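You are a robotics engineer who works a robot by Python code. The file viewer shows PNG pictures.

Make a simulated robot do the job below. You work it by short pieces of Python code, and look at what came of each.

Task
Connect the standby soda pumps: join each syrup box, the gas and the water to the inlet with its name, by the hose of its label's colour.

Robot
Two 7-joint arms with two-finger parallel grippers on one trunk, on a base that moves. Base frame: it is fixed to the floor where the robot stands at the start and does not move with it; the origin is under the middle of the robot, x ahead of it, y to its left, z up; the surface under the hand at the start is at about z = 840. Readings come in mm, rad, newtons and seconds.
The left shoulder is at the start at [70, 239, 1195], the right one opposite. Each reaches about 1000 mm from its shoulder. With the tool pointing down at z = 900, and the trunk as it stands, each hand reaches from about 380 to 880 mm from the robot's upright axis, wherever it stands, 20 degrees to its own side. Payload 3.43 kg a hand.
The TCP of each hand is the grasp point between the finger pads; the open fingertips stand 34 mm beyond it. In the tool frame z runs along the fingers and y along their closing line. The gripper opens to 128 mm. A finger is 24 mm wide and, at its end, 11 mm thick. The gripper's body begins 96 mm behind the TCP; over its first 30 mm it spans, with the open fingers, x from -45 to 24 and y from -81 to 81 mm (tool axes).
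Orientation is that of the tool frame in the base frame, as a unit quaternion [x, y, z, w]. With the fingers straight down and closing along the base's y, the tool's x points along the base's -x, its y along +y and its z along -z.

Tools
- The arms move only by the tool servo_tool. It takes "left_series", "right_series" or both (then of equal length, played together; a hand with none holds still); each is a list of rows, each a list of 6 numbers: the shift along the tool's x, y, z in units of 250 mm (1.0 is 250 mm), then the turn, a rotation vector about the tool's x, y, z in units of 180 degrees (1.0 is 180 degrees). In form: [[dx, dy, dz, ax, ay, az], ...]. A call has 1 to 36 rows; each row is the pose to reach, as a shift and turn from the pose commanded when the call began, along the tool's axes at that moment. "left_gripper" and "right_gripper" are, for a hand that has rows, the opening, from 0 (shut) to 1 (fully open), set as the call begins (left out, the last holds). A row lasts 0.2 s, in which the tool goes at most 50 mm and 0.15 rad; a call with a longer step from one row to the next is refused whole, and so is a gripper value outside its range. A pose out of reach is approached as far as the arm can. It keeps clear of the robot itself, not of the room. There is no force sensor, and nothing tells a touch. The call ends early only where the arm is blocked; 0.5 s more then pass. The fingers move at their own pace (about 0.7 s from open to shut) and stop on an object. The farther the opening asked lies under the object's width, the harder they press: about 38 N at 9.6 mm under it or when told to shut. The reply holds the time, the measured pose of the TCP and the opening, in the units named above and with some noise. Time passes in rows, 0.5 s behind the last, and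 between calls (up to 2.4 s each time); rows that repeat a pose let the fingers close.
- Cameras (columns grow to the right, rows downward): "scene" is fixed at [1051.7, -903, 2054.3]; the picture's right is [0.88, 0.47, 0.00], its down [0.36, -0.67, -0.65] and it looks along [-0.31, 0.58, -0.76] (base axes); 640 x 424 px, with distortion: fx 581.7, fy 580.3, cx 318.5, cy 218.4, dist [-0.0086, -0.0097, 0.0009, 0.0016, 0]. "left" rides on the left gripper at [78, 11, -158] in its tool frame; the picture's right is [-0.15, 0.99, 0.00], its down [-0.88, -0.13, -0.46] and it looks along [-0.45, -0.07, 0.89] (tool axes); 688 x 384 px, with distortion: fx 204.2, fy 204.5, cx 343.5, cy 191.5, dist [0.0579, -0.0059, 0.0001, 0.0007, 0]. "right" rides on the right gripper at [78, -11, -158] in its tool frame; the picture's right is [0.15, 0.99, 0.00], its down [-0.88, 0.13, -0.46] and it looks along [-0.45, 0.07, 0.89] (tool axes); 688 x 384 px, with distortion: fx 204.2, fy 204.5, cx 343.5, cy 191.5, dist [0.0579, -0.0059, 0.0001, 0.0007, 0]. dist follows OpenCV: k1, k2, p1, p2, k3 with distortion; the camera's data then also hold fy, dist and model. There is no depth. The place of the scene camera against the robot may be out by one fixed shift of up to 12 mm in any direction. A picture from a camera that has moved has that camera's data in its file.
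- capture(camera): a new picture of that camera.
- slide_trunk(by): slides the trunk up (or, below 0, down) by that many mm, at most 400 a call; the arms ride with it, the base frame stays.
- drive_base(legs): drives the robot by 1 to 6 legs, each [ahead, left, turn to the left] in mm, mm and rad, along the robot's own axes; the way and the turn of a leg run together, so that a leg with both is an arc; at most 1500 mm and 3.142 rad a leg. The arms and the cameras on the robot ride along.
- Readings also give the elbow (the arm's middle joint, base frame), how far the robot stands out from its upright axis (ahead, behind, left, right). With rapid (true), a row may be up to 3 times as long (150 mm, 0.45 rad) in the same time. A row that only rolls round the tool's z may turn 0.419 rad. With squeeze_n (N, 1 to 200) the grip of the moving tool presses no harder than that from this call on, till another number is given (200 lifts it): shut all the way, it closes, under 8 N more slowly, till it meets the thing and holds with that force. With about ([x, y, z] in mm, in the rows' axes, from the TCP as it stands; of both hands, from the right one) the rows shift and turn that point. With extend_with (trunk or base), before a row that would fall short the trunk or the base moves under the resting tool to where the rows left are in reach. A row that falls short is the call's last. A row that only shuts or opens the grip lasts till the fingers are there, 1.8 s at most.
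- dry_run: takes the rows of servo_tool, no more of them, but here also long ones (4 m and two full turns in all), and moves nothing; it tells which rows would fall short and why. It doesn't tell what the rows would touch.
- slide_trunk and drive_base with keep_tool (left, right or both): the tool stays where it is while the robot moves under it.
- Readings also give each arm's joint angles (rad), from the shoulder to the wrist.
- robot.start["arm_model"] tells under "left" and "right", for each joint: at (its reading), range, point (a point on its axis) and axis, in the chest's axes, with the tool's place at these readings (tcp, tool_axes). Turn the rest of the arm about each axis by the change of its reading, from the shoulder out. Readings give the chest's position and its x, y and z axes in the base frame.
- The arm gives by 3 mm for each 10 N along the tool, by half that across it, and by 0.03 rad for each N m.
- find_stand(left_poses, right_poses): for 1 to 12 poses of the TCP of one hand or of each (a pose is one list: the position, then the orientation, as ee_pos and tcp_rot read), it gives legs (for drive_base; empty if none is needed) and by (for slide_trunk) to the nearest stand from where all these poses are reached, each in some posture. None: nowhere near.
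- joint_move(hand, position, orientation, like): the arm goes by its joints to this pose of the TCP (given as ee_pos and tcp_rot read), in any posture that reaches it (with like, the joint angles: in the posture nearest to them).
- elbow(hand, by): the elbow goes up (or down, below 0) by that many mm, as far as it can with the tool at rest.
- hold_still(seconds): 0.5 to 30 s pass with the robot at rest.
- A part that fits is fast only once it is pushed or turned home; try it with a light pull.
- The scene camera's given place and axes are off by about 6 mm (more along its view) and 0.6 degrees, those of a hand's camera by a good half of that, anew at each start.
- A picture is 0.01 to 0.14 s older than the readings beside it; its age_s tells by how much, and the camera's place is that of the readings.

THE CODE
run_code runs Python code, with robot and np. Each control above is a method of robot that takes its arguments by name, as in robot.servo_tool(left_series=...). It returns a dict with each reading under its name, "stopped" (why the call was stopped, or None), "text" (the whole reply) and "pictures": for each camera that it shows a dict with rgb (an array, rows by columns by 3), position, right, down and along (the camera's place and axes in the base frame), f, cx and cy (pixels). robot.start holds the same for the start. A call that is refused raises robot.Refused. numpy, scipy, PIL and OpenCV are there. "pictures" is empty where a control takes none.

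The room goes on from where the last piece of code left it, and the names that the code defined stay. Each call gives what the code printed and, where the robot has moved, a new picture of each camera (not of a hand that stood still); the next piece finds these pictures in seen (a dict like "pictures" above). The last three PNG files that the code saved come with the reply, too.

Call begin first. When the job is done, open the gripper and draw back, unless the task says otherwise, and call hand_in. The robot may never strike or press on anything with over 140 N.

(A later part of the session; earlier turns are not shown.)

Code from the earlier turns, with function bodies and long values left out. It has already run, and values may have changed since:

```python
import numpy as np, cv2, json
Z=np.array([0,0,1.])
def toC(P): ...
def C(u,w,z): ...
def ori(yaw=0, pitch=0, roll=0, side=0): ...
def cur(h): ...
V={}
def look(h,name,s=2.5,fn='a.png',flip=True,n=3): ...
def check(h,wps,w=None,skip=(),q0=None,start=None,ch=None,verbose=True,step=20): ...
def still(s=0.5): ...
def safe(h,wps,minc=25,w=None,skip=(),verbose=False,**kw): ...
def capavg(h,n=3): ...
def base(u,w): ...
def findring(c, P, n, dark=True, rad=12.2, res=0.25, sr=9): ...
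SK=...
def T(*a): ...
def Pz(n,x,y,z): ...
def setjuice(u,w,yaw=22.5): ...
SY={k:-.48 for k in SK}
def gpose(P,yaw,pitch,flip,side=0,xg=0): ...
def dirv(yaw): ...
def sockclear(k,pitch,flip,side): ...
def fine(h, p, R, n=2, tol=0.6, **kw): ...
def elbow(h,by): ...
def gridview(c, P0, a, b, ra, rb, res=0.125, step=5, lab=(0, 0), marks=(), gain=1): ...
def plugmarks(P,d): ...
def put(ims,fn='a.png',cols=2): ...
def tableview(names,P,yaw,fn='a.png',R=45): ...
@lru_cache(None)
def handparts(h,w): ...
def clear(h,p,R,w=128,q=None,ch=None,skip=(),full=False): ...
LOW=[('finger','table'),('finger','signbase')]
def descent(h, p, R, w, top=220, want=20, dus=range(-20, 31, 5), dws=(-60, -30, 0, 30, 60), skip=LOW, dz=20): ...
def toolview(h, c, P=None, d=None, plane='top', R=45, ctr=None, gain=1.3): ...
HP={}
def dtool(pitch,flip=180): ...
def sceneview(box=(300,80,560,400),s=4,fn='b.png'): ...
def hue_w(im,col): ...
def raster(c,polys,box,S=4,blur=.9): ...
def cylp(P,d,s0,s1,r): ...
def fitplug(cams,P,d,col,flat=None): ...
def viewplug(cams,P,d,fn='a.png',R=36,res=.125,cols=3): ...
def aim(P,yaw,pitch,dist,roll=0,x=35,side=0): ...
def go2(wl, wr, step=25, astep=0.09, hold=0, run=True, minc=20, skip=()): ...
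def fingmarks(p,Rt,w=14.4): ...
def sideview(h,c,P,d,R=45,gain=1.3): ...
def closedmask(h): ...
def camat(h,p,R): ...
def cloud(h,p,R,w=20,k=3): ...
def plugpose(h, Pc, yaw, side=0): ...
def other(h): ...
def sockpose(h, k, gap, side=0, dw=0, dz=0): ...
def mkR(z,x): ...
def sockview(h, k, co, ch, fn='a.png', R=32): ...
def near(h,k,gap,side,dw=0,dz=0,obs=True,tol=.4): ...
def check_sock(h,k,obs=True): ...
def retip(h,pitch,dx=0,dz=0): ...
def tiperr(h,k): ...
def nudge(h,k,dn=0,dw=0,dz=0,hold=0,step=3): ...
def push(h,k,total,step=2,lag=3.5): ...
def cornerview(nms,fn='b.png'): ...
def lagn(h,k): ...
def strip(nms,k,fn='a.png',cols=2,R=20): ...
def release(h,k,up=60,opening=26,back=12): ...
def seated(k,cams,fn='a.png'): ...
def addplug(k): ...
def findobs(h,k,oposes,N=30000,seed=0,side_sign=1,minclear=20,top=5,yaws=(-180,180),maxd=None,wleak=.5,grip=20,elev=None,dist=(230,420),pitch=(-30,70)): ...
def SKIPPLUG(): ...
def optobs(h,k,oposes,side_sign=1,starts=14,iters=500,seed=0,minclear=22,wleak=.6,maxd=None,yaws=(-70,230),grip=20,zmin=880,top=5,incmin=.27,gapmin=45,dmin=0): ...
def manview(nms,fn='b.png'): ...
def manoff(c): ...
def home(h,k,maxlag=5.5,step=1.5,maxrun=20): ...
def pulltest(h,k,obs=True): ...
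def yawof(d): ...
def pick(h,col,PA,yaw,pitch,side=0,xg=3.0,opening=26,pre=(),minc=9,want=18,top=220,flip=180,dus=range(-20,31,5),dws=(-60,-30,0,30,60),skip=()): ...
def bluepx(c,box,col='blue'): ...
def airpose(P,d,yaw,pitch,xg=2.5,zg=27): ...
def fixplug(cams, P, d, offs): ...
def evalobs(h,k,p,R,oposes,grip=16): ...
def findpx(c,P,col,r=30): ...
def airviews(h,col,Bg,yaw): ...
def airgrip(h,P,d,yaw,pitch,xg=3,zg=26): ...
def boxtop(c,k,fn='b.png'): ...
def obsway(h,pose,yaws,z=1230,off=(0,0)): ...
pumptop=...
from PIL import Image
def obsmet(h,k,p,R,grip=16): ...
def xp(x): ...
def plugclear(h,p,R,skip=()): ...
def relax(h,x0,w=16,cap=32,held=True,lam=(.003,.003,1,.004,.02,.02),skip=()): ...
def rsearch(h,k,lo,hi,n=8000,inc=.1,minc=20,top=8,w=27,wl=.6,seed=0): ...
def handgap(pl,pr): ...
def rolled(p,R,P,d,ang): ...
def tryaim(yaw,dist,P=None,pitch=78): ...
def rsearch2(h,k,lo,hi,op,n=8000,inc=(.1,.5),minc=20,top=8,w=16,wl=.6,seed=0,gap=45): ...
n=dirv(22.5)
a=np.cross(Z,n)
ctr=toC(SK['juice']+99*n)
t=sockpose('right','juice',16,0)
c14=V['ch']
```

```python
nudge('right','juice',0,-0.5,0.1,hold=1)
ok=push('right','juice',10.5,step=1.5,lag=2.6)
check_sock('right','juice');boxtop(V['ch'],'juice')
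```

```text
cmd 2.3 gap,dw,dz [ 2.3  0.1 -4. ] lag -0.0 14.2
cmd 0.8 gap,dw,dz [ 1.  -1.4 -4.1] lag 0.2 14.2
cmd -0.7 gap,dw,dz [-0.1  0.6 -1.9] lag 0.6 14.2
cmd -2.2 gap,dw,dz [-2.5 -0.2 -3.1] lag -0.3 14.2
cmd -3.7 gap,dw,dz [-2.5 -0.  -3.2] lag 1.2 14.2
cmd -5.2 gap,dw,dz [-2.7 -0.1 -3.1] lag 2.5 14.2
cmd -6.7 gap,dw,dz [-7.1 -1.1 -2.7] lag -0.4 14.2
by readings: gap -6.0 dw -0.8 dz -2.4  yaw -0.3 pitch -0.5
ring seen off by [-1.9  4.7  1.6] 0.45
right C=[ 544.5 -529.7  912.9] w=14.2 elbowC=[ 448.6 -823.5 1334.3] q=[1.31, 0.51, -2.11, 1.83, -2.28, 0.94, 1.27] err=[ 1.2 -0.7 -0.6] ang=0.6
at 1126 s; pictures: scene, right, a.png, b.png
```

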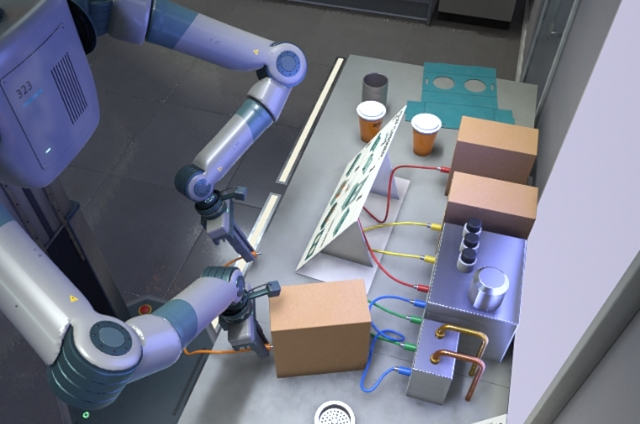

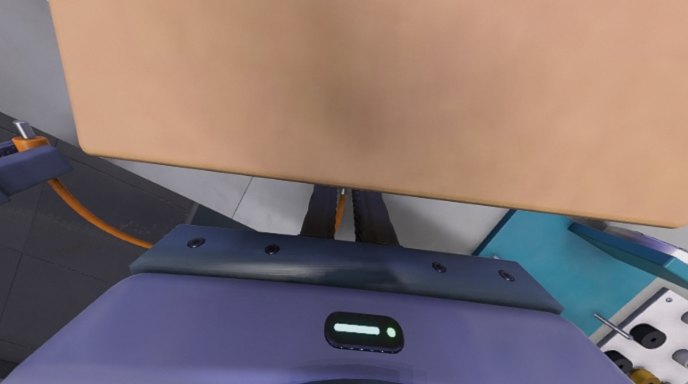

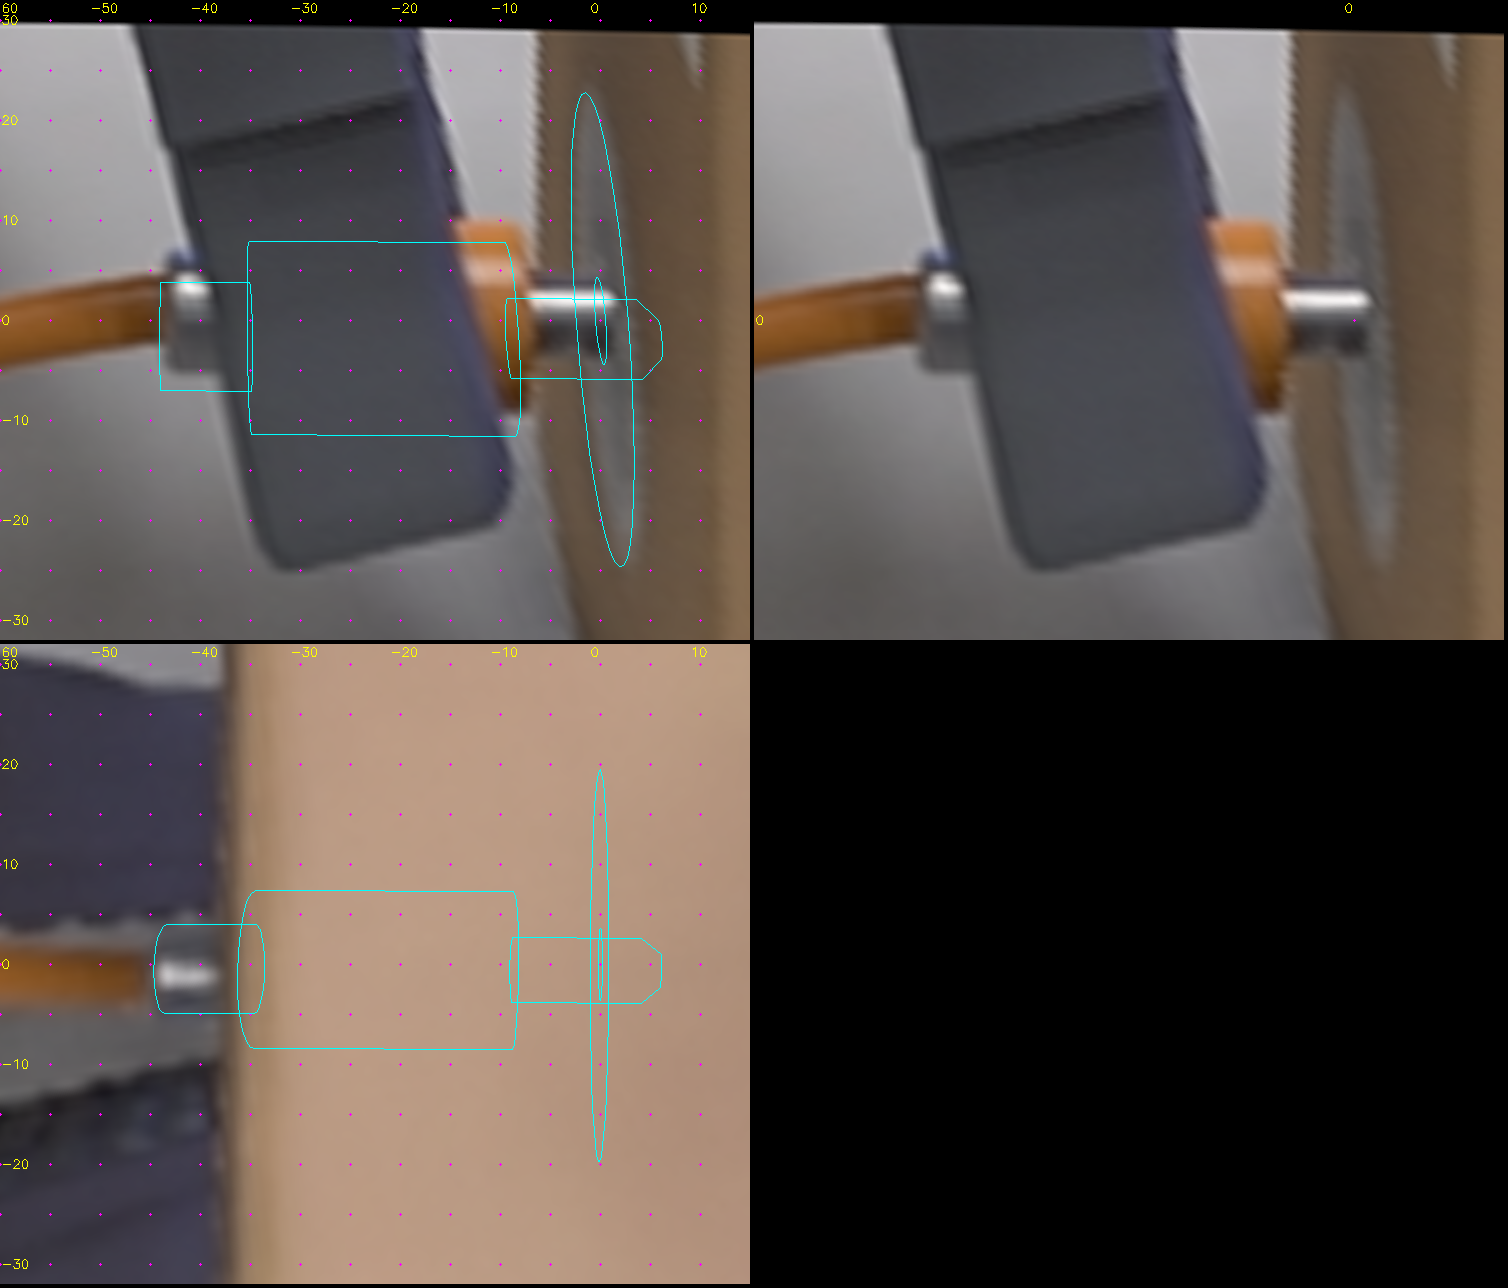

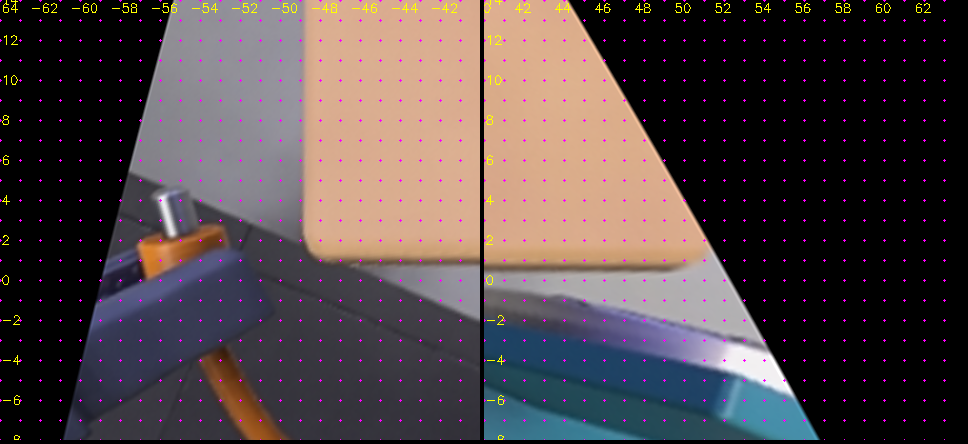

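```python
home('right','juice',maxlag=6,maxrun=13.5);check_sock('right','juice')
```

```text
gap,dw,dz [-7.2 -1.1 -2.7] lag 0.6
gap,dw,dz [-10.    0.   -1.8] lag -0.8
gap,dw,dz [-9.3 -0.6 -2.8] lag 1.4
gap,dw,dz [-9.3 -0.6 -2.8] lag 2.9
gap,dw,dz [-9.8 -0.8 -1.5] lag 3.9
gap,dw,dz [-10.2  -1.   -1.6] lag 5.0
gap,dw,dz [-14.   -0.6  -3. ] lag 2.7
gap,dw,dz [-14.   -0.8  -3.1] lag 4.1
gap,dw,dz [-14.   -0.8  -3.1] lag 5.6
by readings: gap -13.9 dw -0.2 dz -2.0  yaw -0.3 pitch -0.9
ring seen off by [-1.9  4.6  4.5] 0.32
right C=[ 551.  -526.7  912.8] w=14.2 elbowC=[ 452.3 -817.  1337. ] q=[1.31, 0.49, -2.11, 1.8, -2.24, 0.93, 1.24] err=[-4.9 -2.9 -0.7] ang=1.0
at 1130 s; pictures: scene, right, a.png
```

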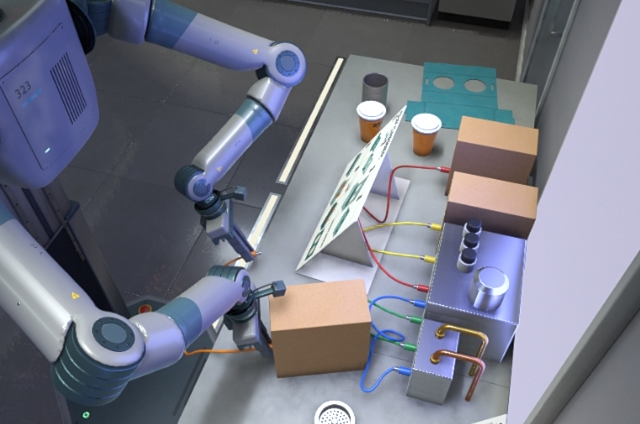

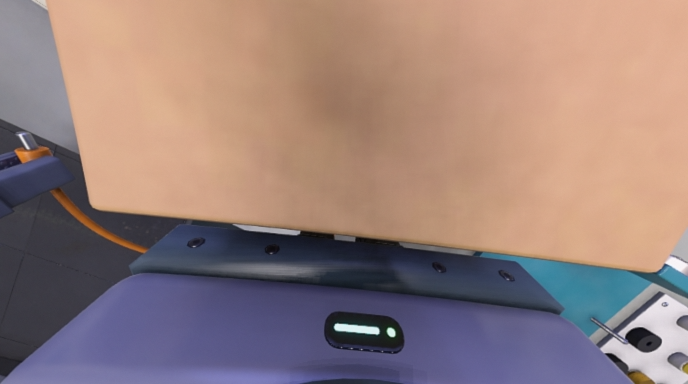

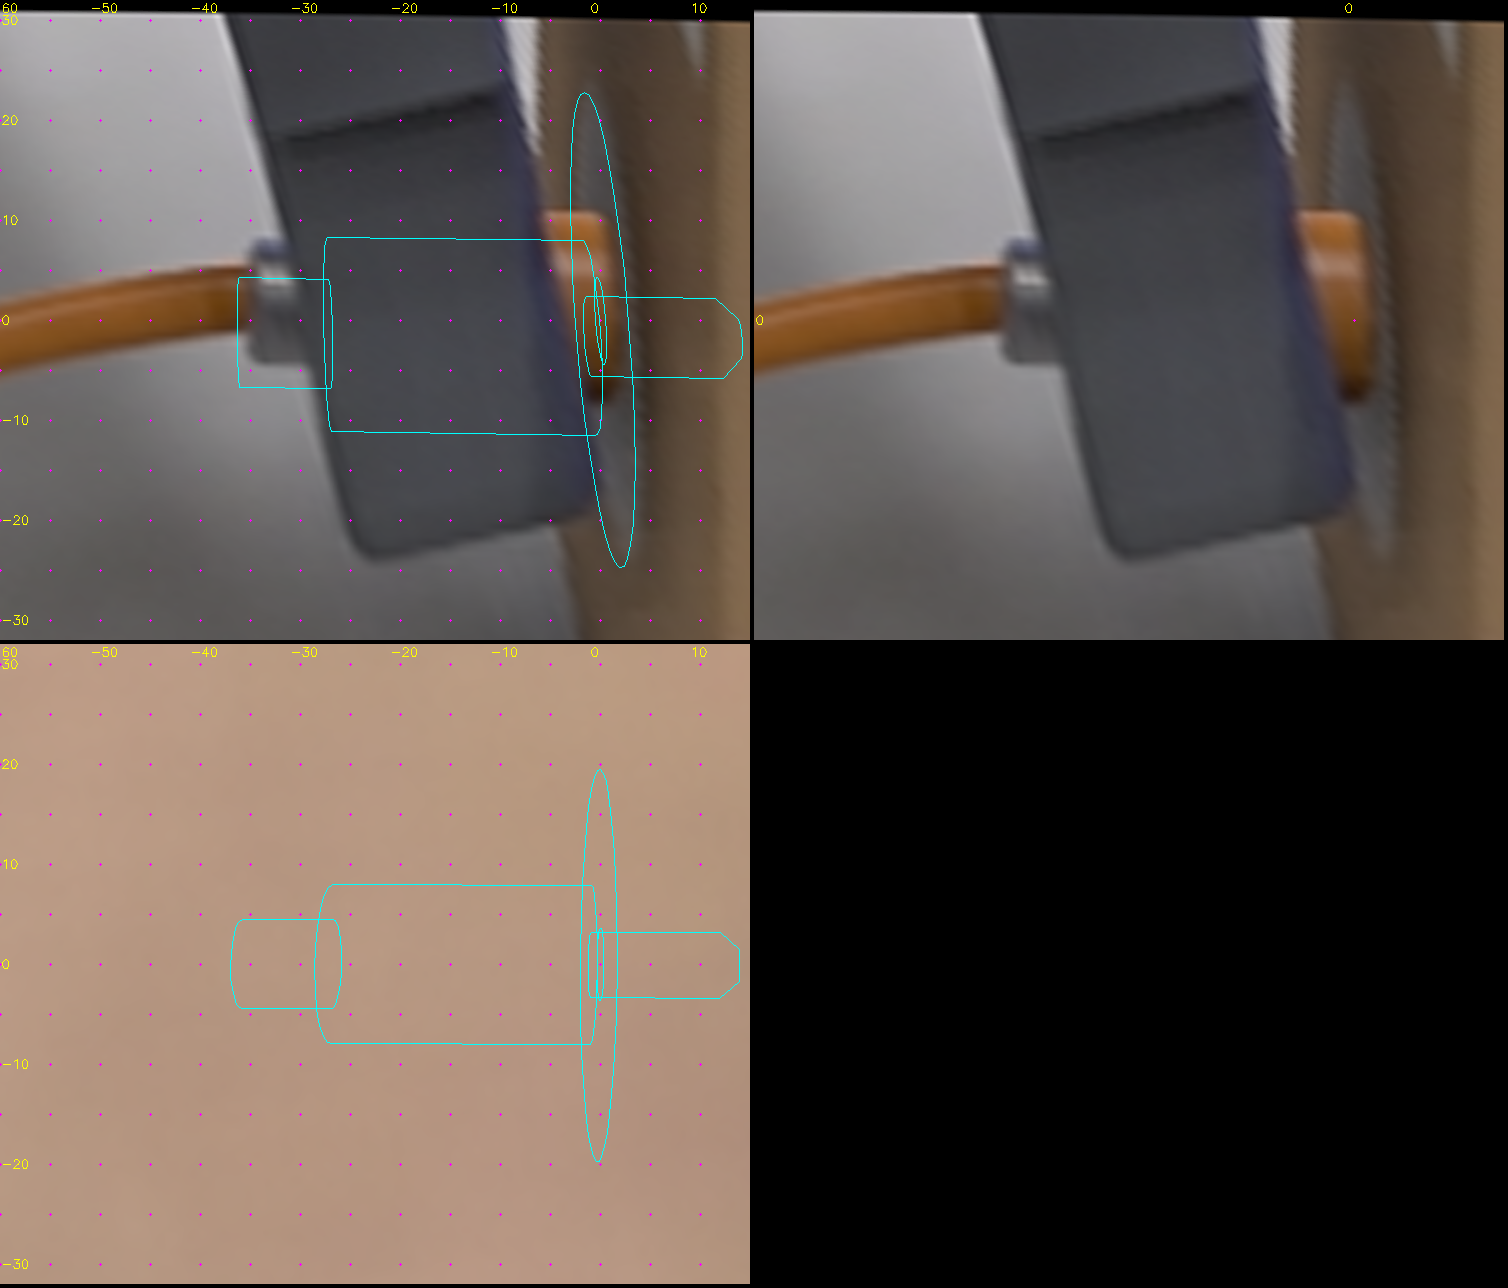

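```python
pulltest('right','juice')
c0=robot.start['pictures']['scene'];c=capavg('scene',3)
box=(255,260,405,390)
A=Image.fromarray(np.asarray(c0['rgb']).astype(np.uint8)).crop(box).resize((750,650),Image.BICUBIC)
B=Image.fromarray(c['rgb'].clip(0,255).astype(np.uint8)).crop(box).resize((750,650),Image.BICUBIC)
im=Image.new('RGB',(1500,650));im.paste(A,(0,0));im.paste(B,(750,0));im.save('c.png')
```

```text
pull: moved 0.1 lag -2.3
back [-14.   -0.6  -3. ] 0.9945502503055205
at 1133 s; pictures: scene, b.png, c.png
```

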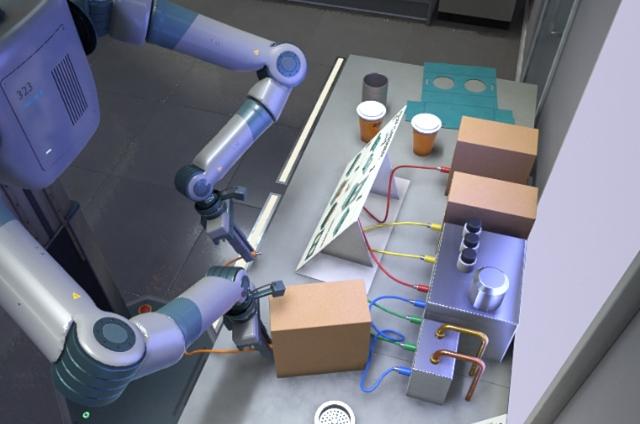

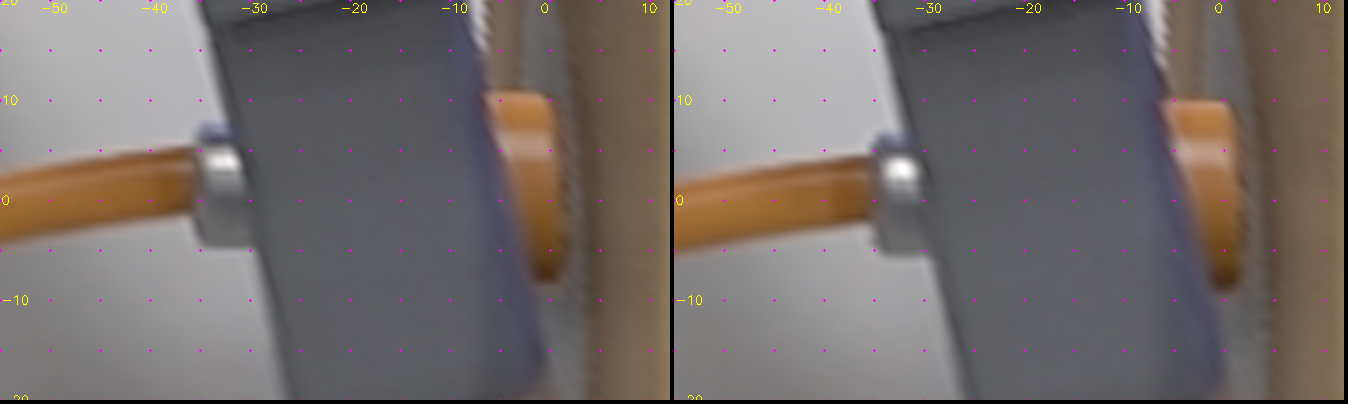

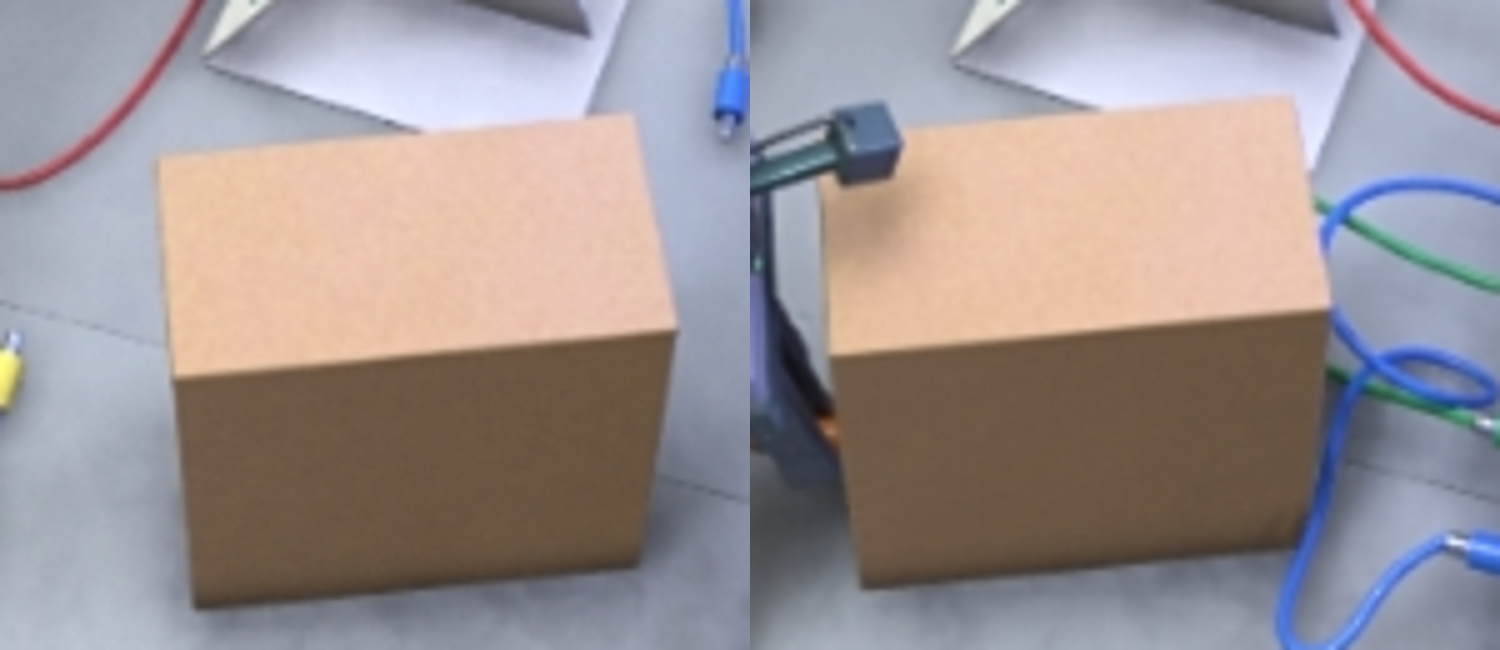

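```python
release('right','juice',up=60,back=10);addplug('juice');still()
cl=look('left','cl',fn=None);cr=look('right','cr',fn=None)
seated('juice',[cl,cr])
p,R=cur('right')
ok=safe('right',[(p-80*R[:,2],R),(C(520,-600,1130),ori(15,12,180)),(C(620,-660,1250),ori(10,10,180))],minc=20,skip=LOW)
```

```text
right C=[ 529.8 -535.5  972.8] w=26.4 elbowC=[ 446.4 -846.1 1373.7] q=[1.41, 0.57, -2.1, 2.0, -2.23, 1.02, 1.3] err=[2.9 0.3 0.9] ang=0.5
view off the face by 8 deg
view off the face by 1 deg
right C=[ 622.1 -660.9 1251.1] w=26.4 elbowC=[ 378.9 -934.6 1542.7] q=[1.91, 0.83, -1.94, 1.92, -1.53, 1.27, 0.89] err=[ 2.1 -0.9  1.1] ang=0.2
at 1139 s; pictures: scene, right, a.png
```

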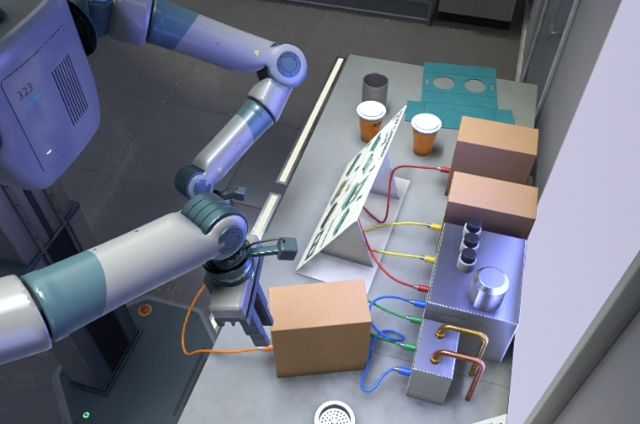

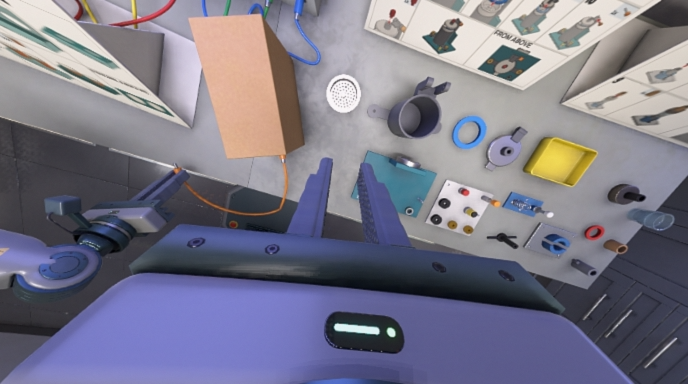

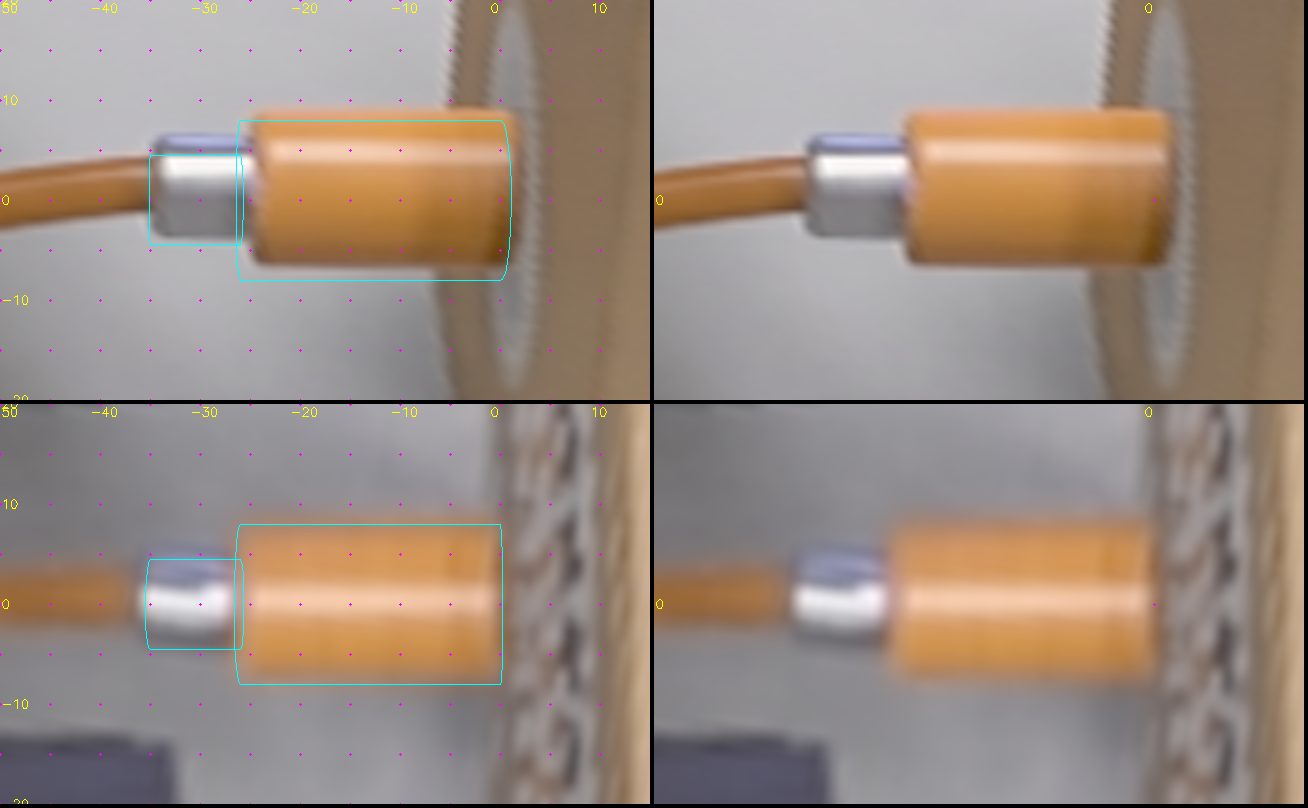

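```python
wl=[(C(450,-320,970),ori(22,16,180)),(C(520,-370,1035),ori(22,13,180))]
print(check('left',wl,skip=LOW),[clear('left',C(u,w,1035),ori(22,13,180),16) for u in(560,590,620) for w in(-360,-385)])
ok=safe('left',wl,skip=LOW,step=14)
if ok: base(100,-400)
still(1);c=sceneview((150,180,520,424),3)
```

```text
[ 450. -320.  970.] (72.6, 'finger', 'sign') ikerr 0.000 [1.29, 0.36, -2.06, 2.13, 0.81, -1.44, -0.78]
   [ 520. -370. 1035.] (67.3, 'finger', 'sign') ikerr 0.000 [1.42, 0.29, -1.93, 1.97, 1.08, -1.39, -0.96]
((67.3, 'finger', 'sign'), np.float64(1.9814318122225635e-15), array([ 1.4,  0.3, -1.9,  2. ,  1.1, -1.4, -1. ])) [(63.8, 'body', 'juice'), (49.8, 'finger', 'juice'), (54.7, 'finger', 'sign'), (38.3, 'finger', 'juice'), (46.6, 'finger', 'sign'), (26.8, 'finger', 'juice')]
left C=[ 519.7 -370.  1035.1] w=14.7 elbowC=[ 491.8  -67.4 1370.8] q=[1.41, 0.29, -1.91, 1.97, 1.06, -1.41, -0.96] err=[-0.3 -0.   0.1] ang=0.3
None [ 104.4 -399.8    0. ] 0.0018601231033826722
left C=[ 611.  -370.3 1035.8] w=14.7 elbowC=[ 583.1  -70.8 1371.2] q=[1.41, 0.29, -1.91, 1.97, 1.07, -1.41, -0.96]
right C=[ 712.7 -661.8 1252.2] w=26.4 elbowC=[ 468.  -935.9 1542.2] q=[1.91, 0.83, -1.94, 1.92, -1.54, 1.27, 0.89]
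at 1146 s; pictures: scene, right, left, b.png
```

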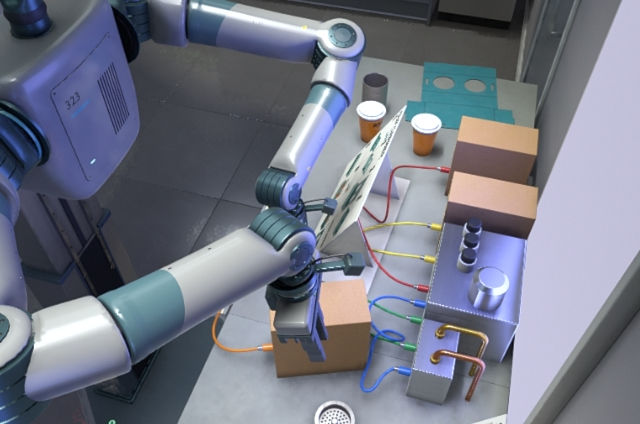

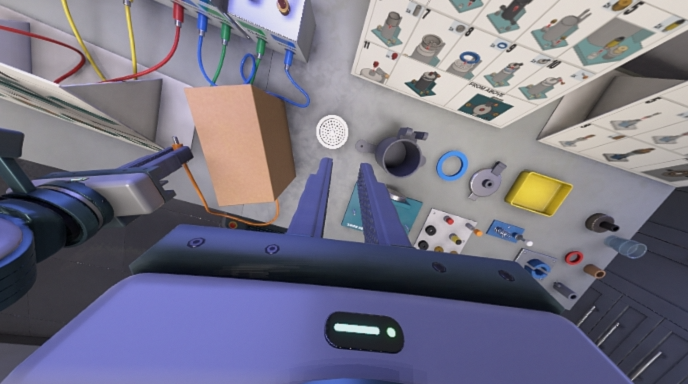

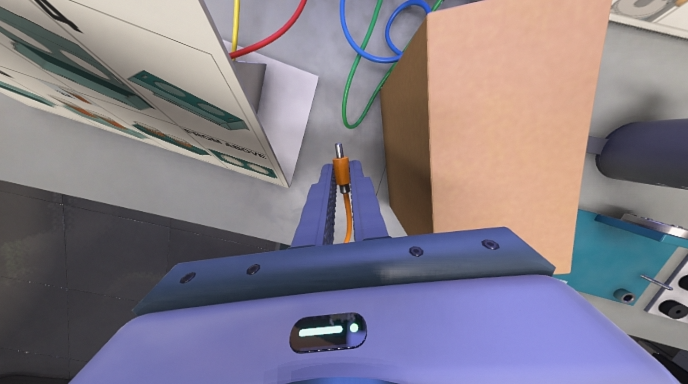

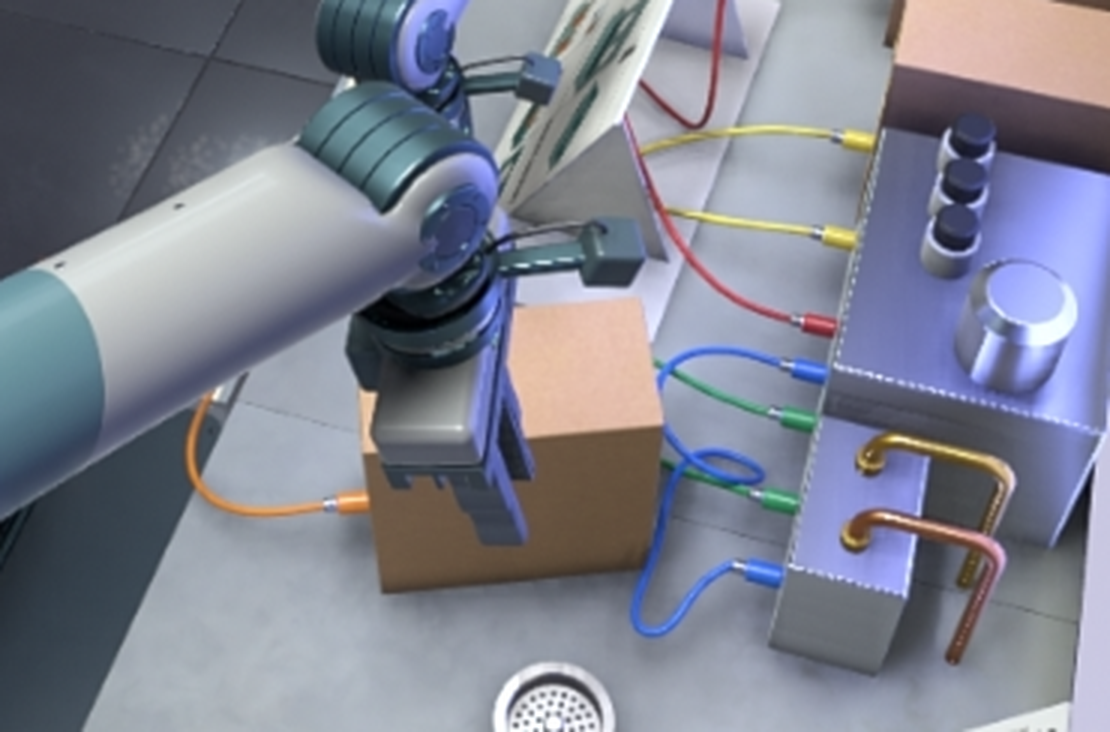

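```python
xs=[relax('left',x,cap=30,lam=(.02,.003,.01,.01,.05,.02)) for x in [(680,-345,1045,20,13,3),(730,-328,1045,18,13,3),(780,-305,1035,14,13,3),(805,-270,1005,8,13,2)]]
for x in xs: print(x.round(),clear('left',*xp(x),16),plugclear('left',*xp(x)))
wl=[xp(x) for x in xs]
ok=safe('left',wl,minc=20,skip=LOW,step=10,astep=.05)
c=sceneview((150,180,520,424),3)
for sd in(-6,-3,0,3,6): print(sd,[clear('left',*sockpose('left','iJ',g,sd),16,skip=LOW+[('finger','pump')]) for g in(30,14,-15)])
```

```text
[ 680. -346. 1045.   20.   13.    3.] (30.0, 'finger', 'sign') (54.098286986648546, 'plug', 'sign')
[ 730. -334. 1045.   19.   13.    4.] (29.8, 'finger', 'sign') (51.71034564222655, 'plug', 'juice')
[ 780. -309. 1036.   15.   12.    4.] (29.8, 'body', 'sign') (50.41913588849434, 'plug', 'pump')
[ 801. -270. 1005.    9.   12.    2.] (31.9, 'body', 'sign') (29.162858961517344, 'plug', 'pump')
left C=[ 801.1 -270.9 1006. ] w=14.7 elbowC=[ 572.5  -28.1 1374.1] q=[1.41, 0.38, -1.9, 1.42, 1.23, -1.14, -1.8] err=[ 0.2 -1.1  1. ] ang=0.4
-6 [(18.7, 'wrist', 'sign'), (17.1, 'finger', 'plug_iT'), (17.1, 'finger', 'plug_iT')]
-3 [(20.1, 'wrist', 'sign'), (17.7, 'finger', 'plug_iT'), (17.5, 'finger', 'plug_iC')]
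0 [(21.0, 'wrist', 'sign'), (17.9, 'finger', 'plug_iC'), (17.9, 'finger', 'plug_iC')]
3 [(21.5, 'wrist', 'sign'), (17.4, 'finger', 'plug_iC'), (17.4, 'finger', 'plug_iC')]
6 [(21.5, 'wrist', 'sign'), (16.8, 'finger', 'plug_iC'), (16.8, 'finger', 'plug_iC')]
at 1152 s; pictures: scene, left, b.png
```

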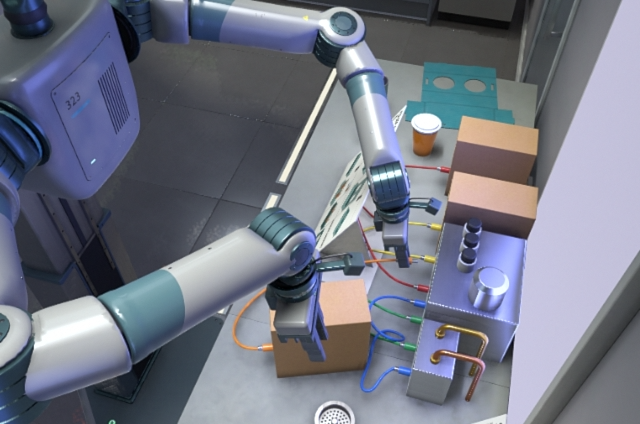

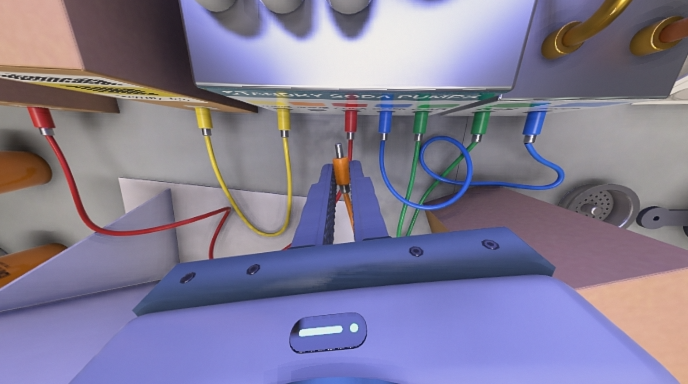

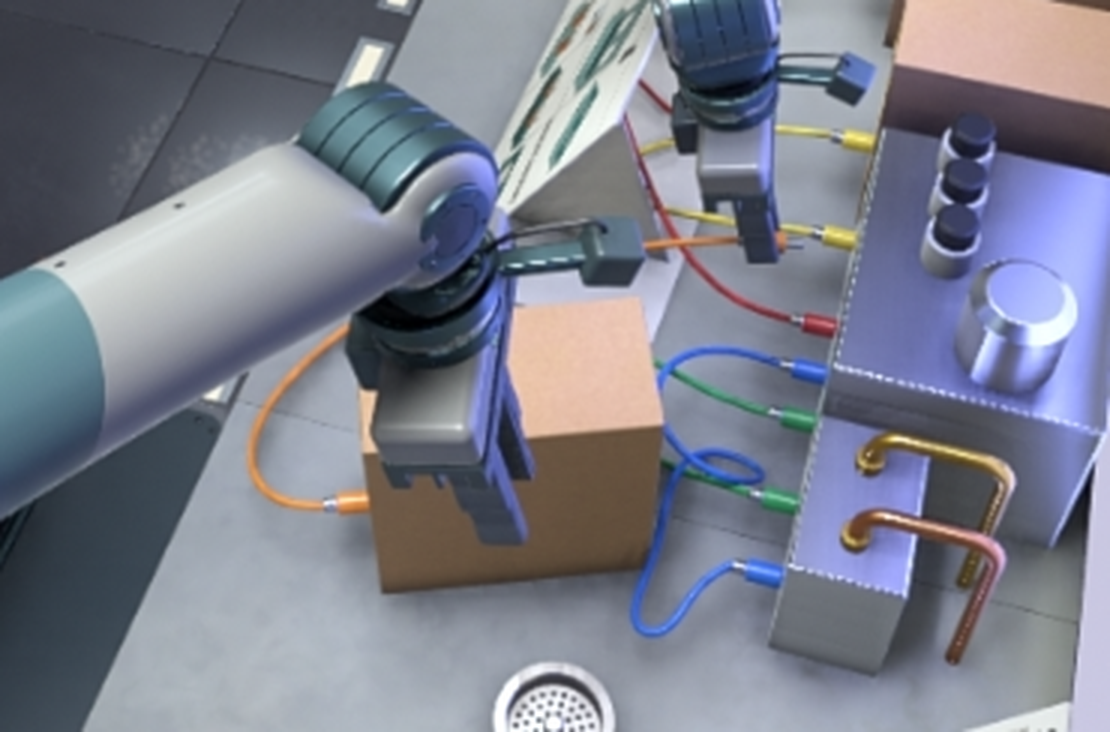

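```python
t=sockpose('left','iJ',22,1)
wl=[(C(812,-240,985),ori(3,13,180,1)),(t[0]+35*Z,t[1]),t]
print(check('left',wl,skip=LOW))
op=[sockpose('left','iJ',g,1) for g in(14,-15)]
o=rsearch2('right','iJ',(770,-680,925,-35,0,0),(830,-480,990,15,22,25),op,inc=(.09,.4),w=27,n=8000)
print()
o=rsearch2('right','iJ',(770,-640,945,110,0,-15),(830,-460,1000,160,25,15),op,inc=(.12,.4),w=27,n=5000)
```

```text
[ 812. -240.  985.] (33.3, 'body', 'sign') ikerr 0.000 [1.38, 0.44, -1.91, 1.38, 1.23, -1.05, -1.98]
   [ 815.5 -227.9  953.7] (31.1, 'finger', 'plug_iC') ikerr 0.000 [1.34, 0.44, -1.92, 1.32, 1.22, -0.98, -2.08]
   [ 815.5 -227.9  918.7] (19.0, 'finger', 'plug_iC') ikerr 0.000 [1.28, 0.41, -1.93, 1.25, 1.21, -0.93, -2.1]
((19.0, 'finger', 'plug_iC'), np.float64(9.561463437996486e-14), array([ 1.3,  0.4, -1.9,  1.2,  1.2, -0.9, -2.1]))
[813.0, -575.0, 929.0, 5.0, 21.0, 7.0] [0.56, 0.6, 0.11, 14.0] (23.6, 'body', 'juice') 229 ik 0.00
[798.0, -586.0, 935.0, 6.0, 21.0, 8.0] [0.57, 0.59, 0.14, 20.0] (28.2, 'finger', 'strainer') 242 ik 0.00
[795.0, -612.0, 932.0, -1.0, 16.0, 11.0] [0.62, 0.53, 0.1, 15.0] (22.4, 'finger', 'strainer') 270 ik 0.00
[776.0, -611.0, 937.0, 2.0, 14.0, 13.0] [0.63, 0.53, 0.13, 14.0] (26.7, 'finger', 'strainer') 275 ik 0.00
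[773.0, -604.0, 953.0, 2.0, 16.0, 8.0] [0.61, 0.61, 0.15, 14.0] (38.9, 'body', 'juice') 260 ik 0.00
[811.0, -579.0, 954.0, 8.0, 20.0, 5.0] [0.61, 0.68, 0.1, 21.0] (27.1, 'body', 'juice') 230 ik 0.00
[794.0, -620.0, 950.0, 4.0, 19.0, 10.0] [0.66, 0.57, 0.12, 30.0] (41.0, 'finger', 'strainer') 279 ik 0.00
[804.0, -616.0, 929.0, 6.0, 22.0, 13.0] [0.68, 0.51, 0.11, 39.0] (26.3, 'finger', 'strainer') 282 ik 0.00

[829.0, -585.0, 948.0, 151.0, 18.0, -2.0] [0.66, 0.64, 0.17, 25.0] (39.5, 'finger', 'man') 249 ik 0.00
[808.0, -629.0, 954.0, 142.0, 25.0, -3.0] [0.68, 0.57, 0.16, 22.0] (48.1, 'finger', 'strainer') 307 ik 0.00
[801.0, -553.0, 958.0, 141.0, 23.0, 4.0] [0.63, 0.76, 0.19, 28.0] (36.3, 'body', 'pipes2') 222 ik 0.00
[791.0, -559.0, 950.0, 145.0, 19.0, 0.0] [0.65, 0.71, 0.25, 25.0] (38.5, 'finger', 'juice') 224 ik 0.00
[771.0, -584.0, 948.0, 148.0, 19.0, -2.0] [0.67, 0.64, 0.28, 16.0] (41.5, 'finger', 'strainer') 248 ik 0.00
[812.0, -597.0, 954.0, 147.0, 8.0, -7.0] [0.68, 0.62, 0.27, 14.0] (48.6, 'finger', 'strainer') 261 ik 0.00
[825.0, -587.0, 951.0, 150.0, 6.0, -7.0] [0.69, 0.62, 0.26, 16.0] (43.5, 'finger', 'man') 248 ik 0.00
[798.0, -587.0, 973.0, 138.0, 24.0, 4.0] [0.66, 0.73, 0.17, 17.0] (62.7, 'finger', 'man') 261 ik 0.00
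at 1152 s; pictures: none, as the robot has not moved
```

```python
ok=safe('left',wl,minc=17,skip=LOW,step=8,astep=.05)
pose=xp((795,-620,950,4,19,10))
if ok: ok=safe('right',[(C(780,-650,1100),ori(5,16,180,6)),(pose[0]+40*Z,pose[1]),pose],minc=22,skip=LOW,step=20)
if ok:
    near('left','iJ',12,1);pumptop(V['ch'])
```

```text
left C=[ 816.4 -228.4  919.5] w=14.7 elbowC=[ 557.   -20.2 1323.4] q=[1.29, 0.41, -1.93, 1.25, 1.2, -0.93, -2.09] err=[ 0.9 -0.5  0.8] ang=0.2
right C=[ 795.1 -619.2  951.8] w=26.4 elbowC=[ 521.9 -870.  1359. ] q=[1.35, 0.64, -2.0, 1.49, -1.97, 0.68, 1.06] err=[0.1 0.8 1.8] ang=0.4
by readings: gap 11.9 dw -1.1 dz 2.1  yaw -0.2 pitch 0.2
ring seen off by [ 0.1  8.5 -5.6] 0.8
left C=[ 825.6 -229.2  920.7] w=14.7 elbowC=[ 560.2  -28.2 1322.7] q=[1.29, 0.39, -1.92, 1.21, 1.23, -0.93, -2.13] err=[ 0.1 -1.2  2. ] ang=0.2
at 1163 s; pictures: scene, right, left, a.png, b.png
```

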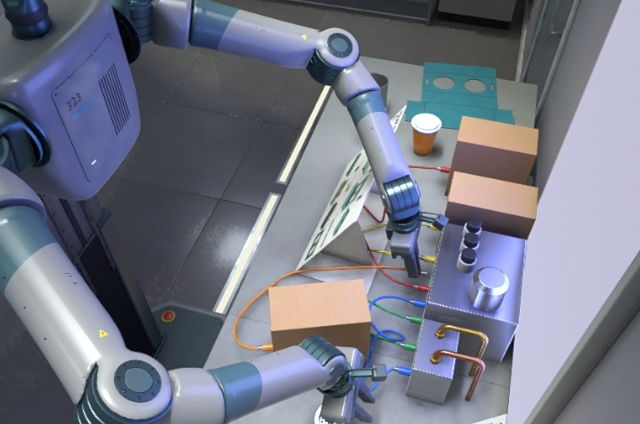

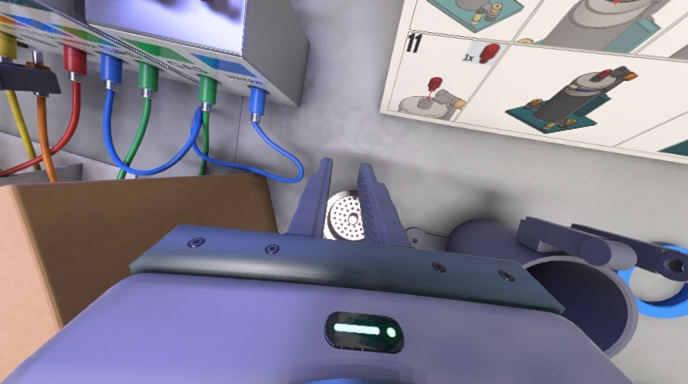

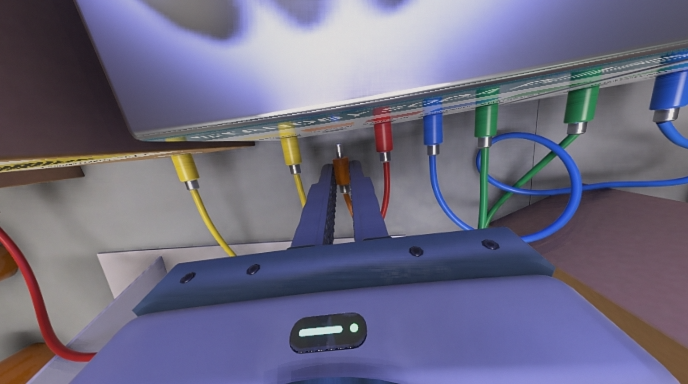

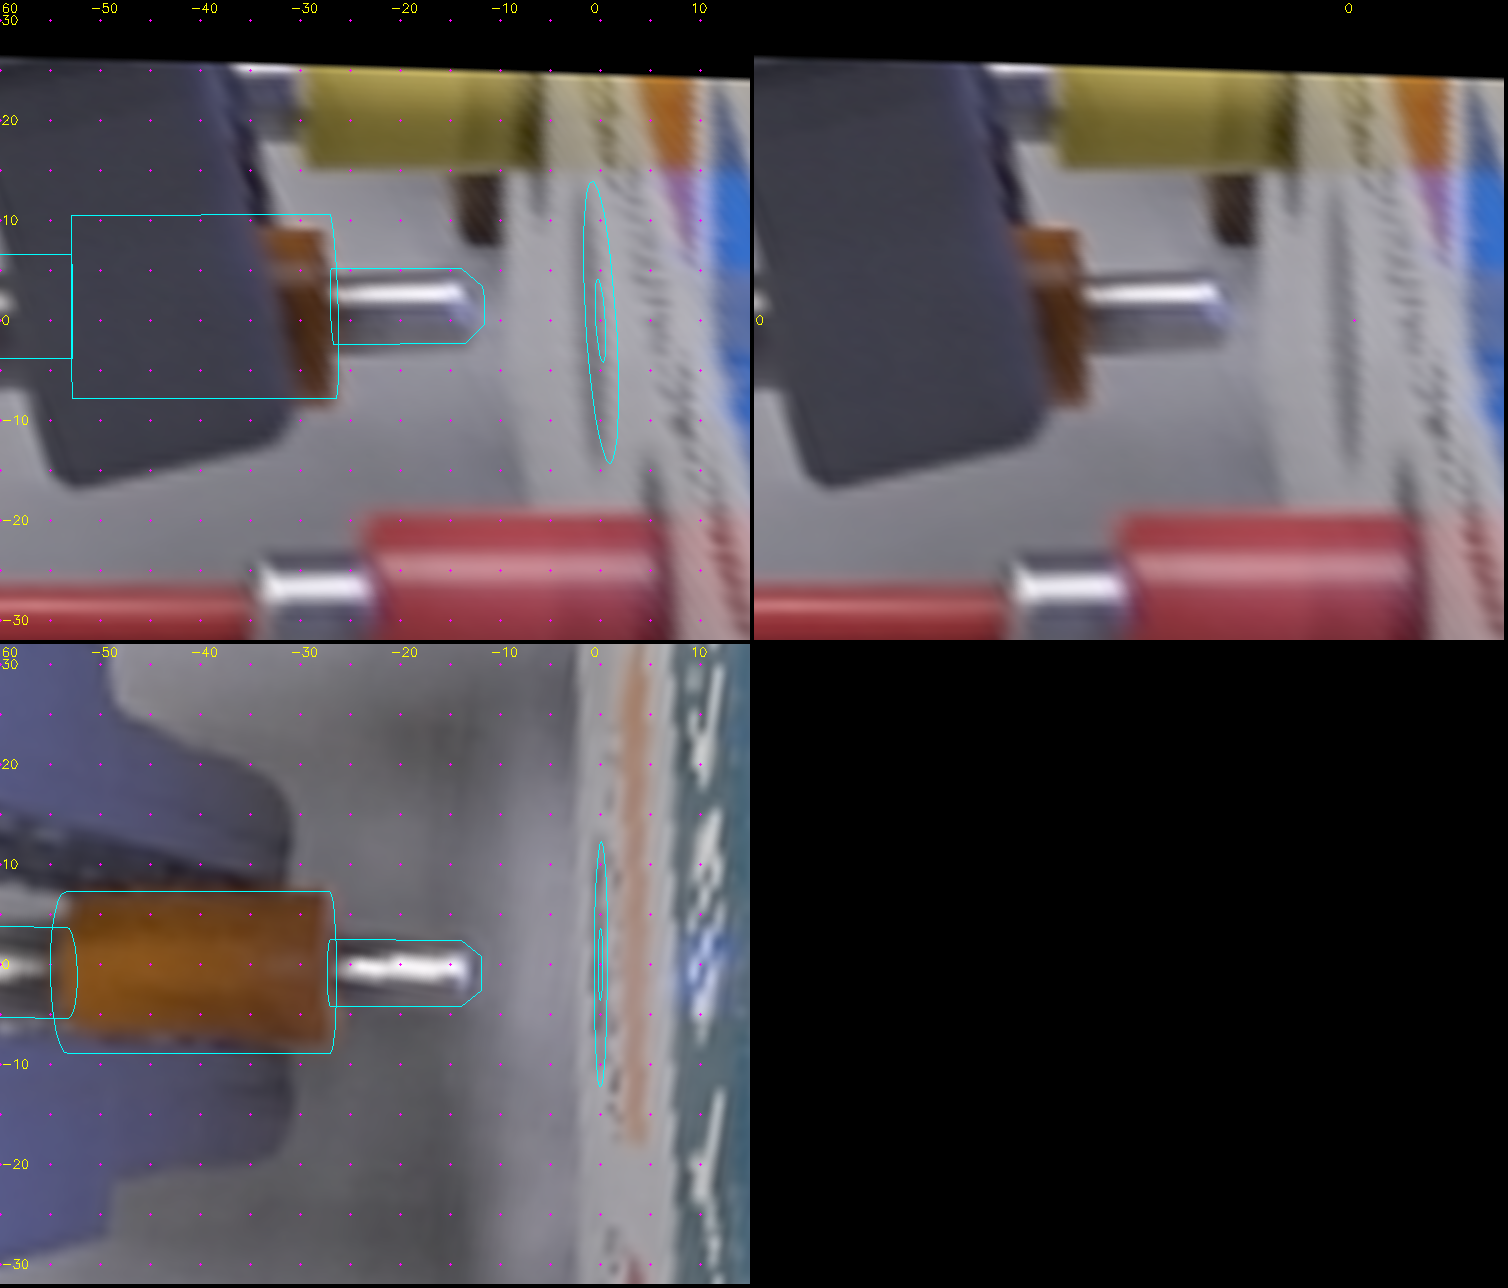

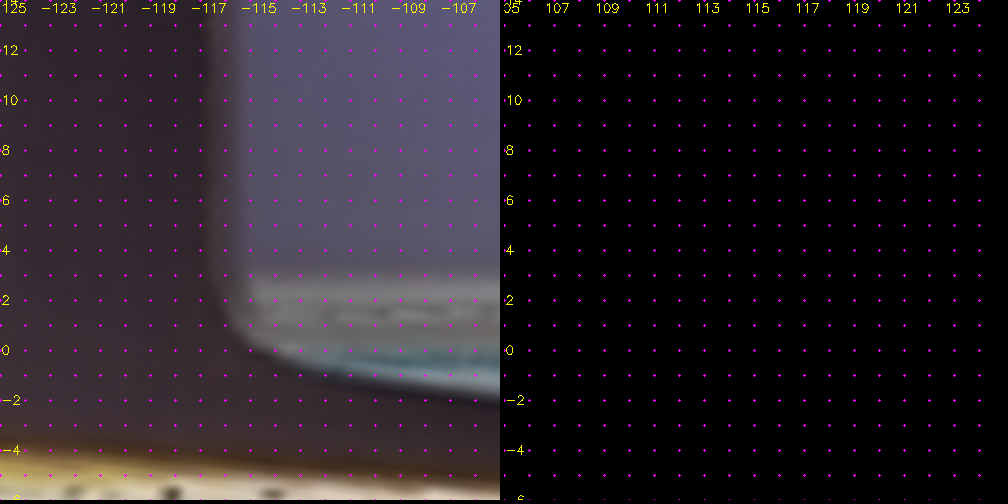

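```python
def neigh(c,fn='b.png'):
    n=dirv(SY['iJ']);a=np.cross(Z,n);p,R=c['tcp'];P,d=HP['left']
    mk=plugmarks(SK['iT']-13*n,n)[::2]+plugmarks(SK['iC']-13*n,n)[::2]+plugmarks(p+R@P,R@d)
    put([gridview(c,SK['iJ'],-a,n,(-60,60),(-50,5),res=.08,marks=mk,gain=1.4)],fn)
neigh(V['ch'])
```

```text
at 1163 s; pictures: b.png
```

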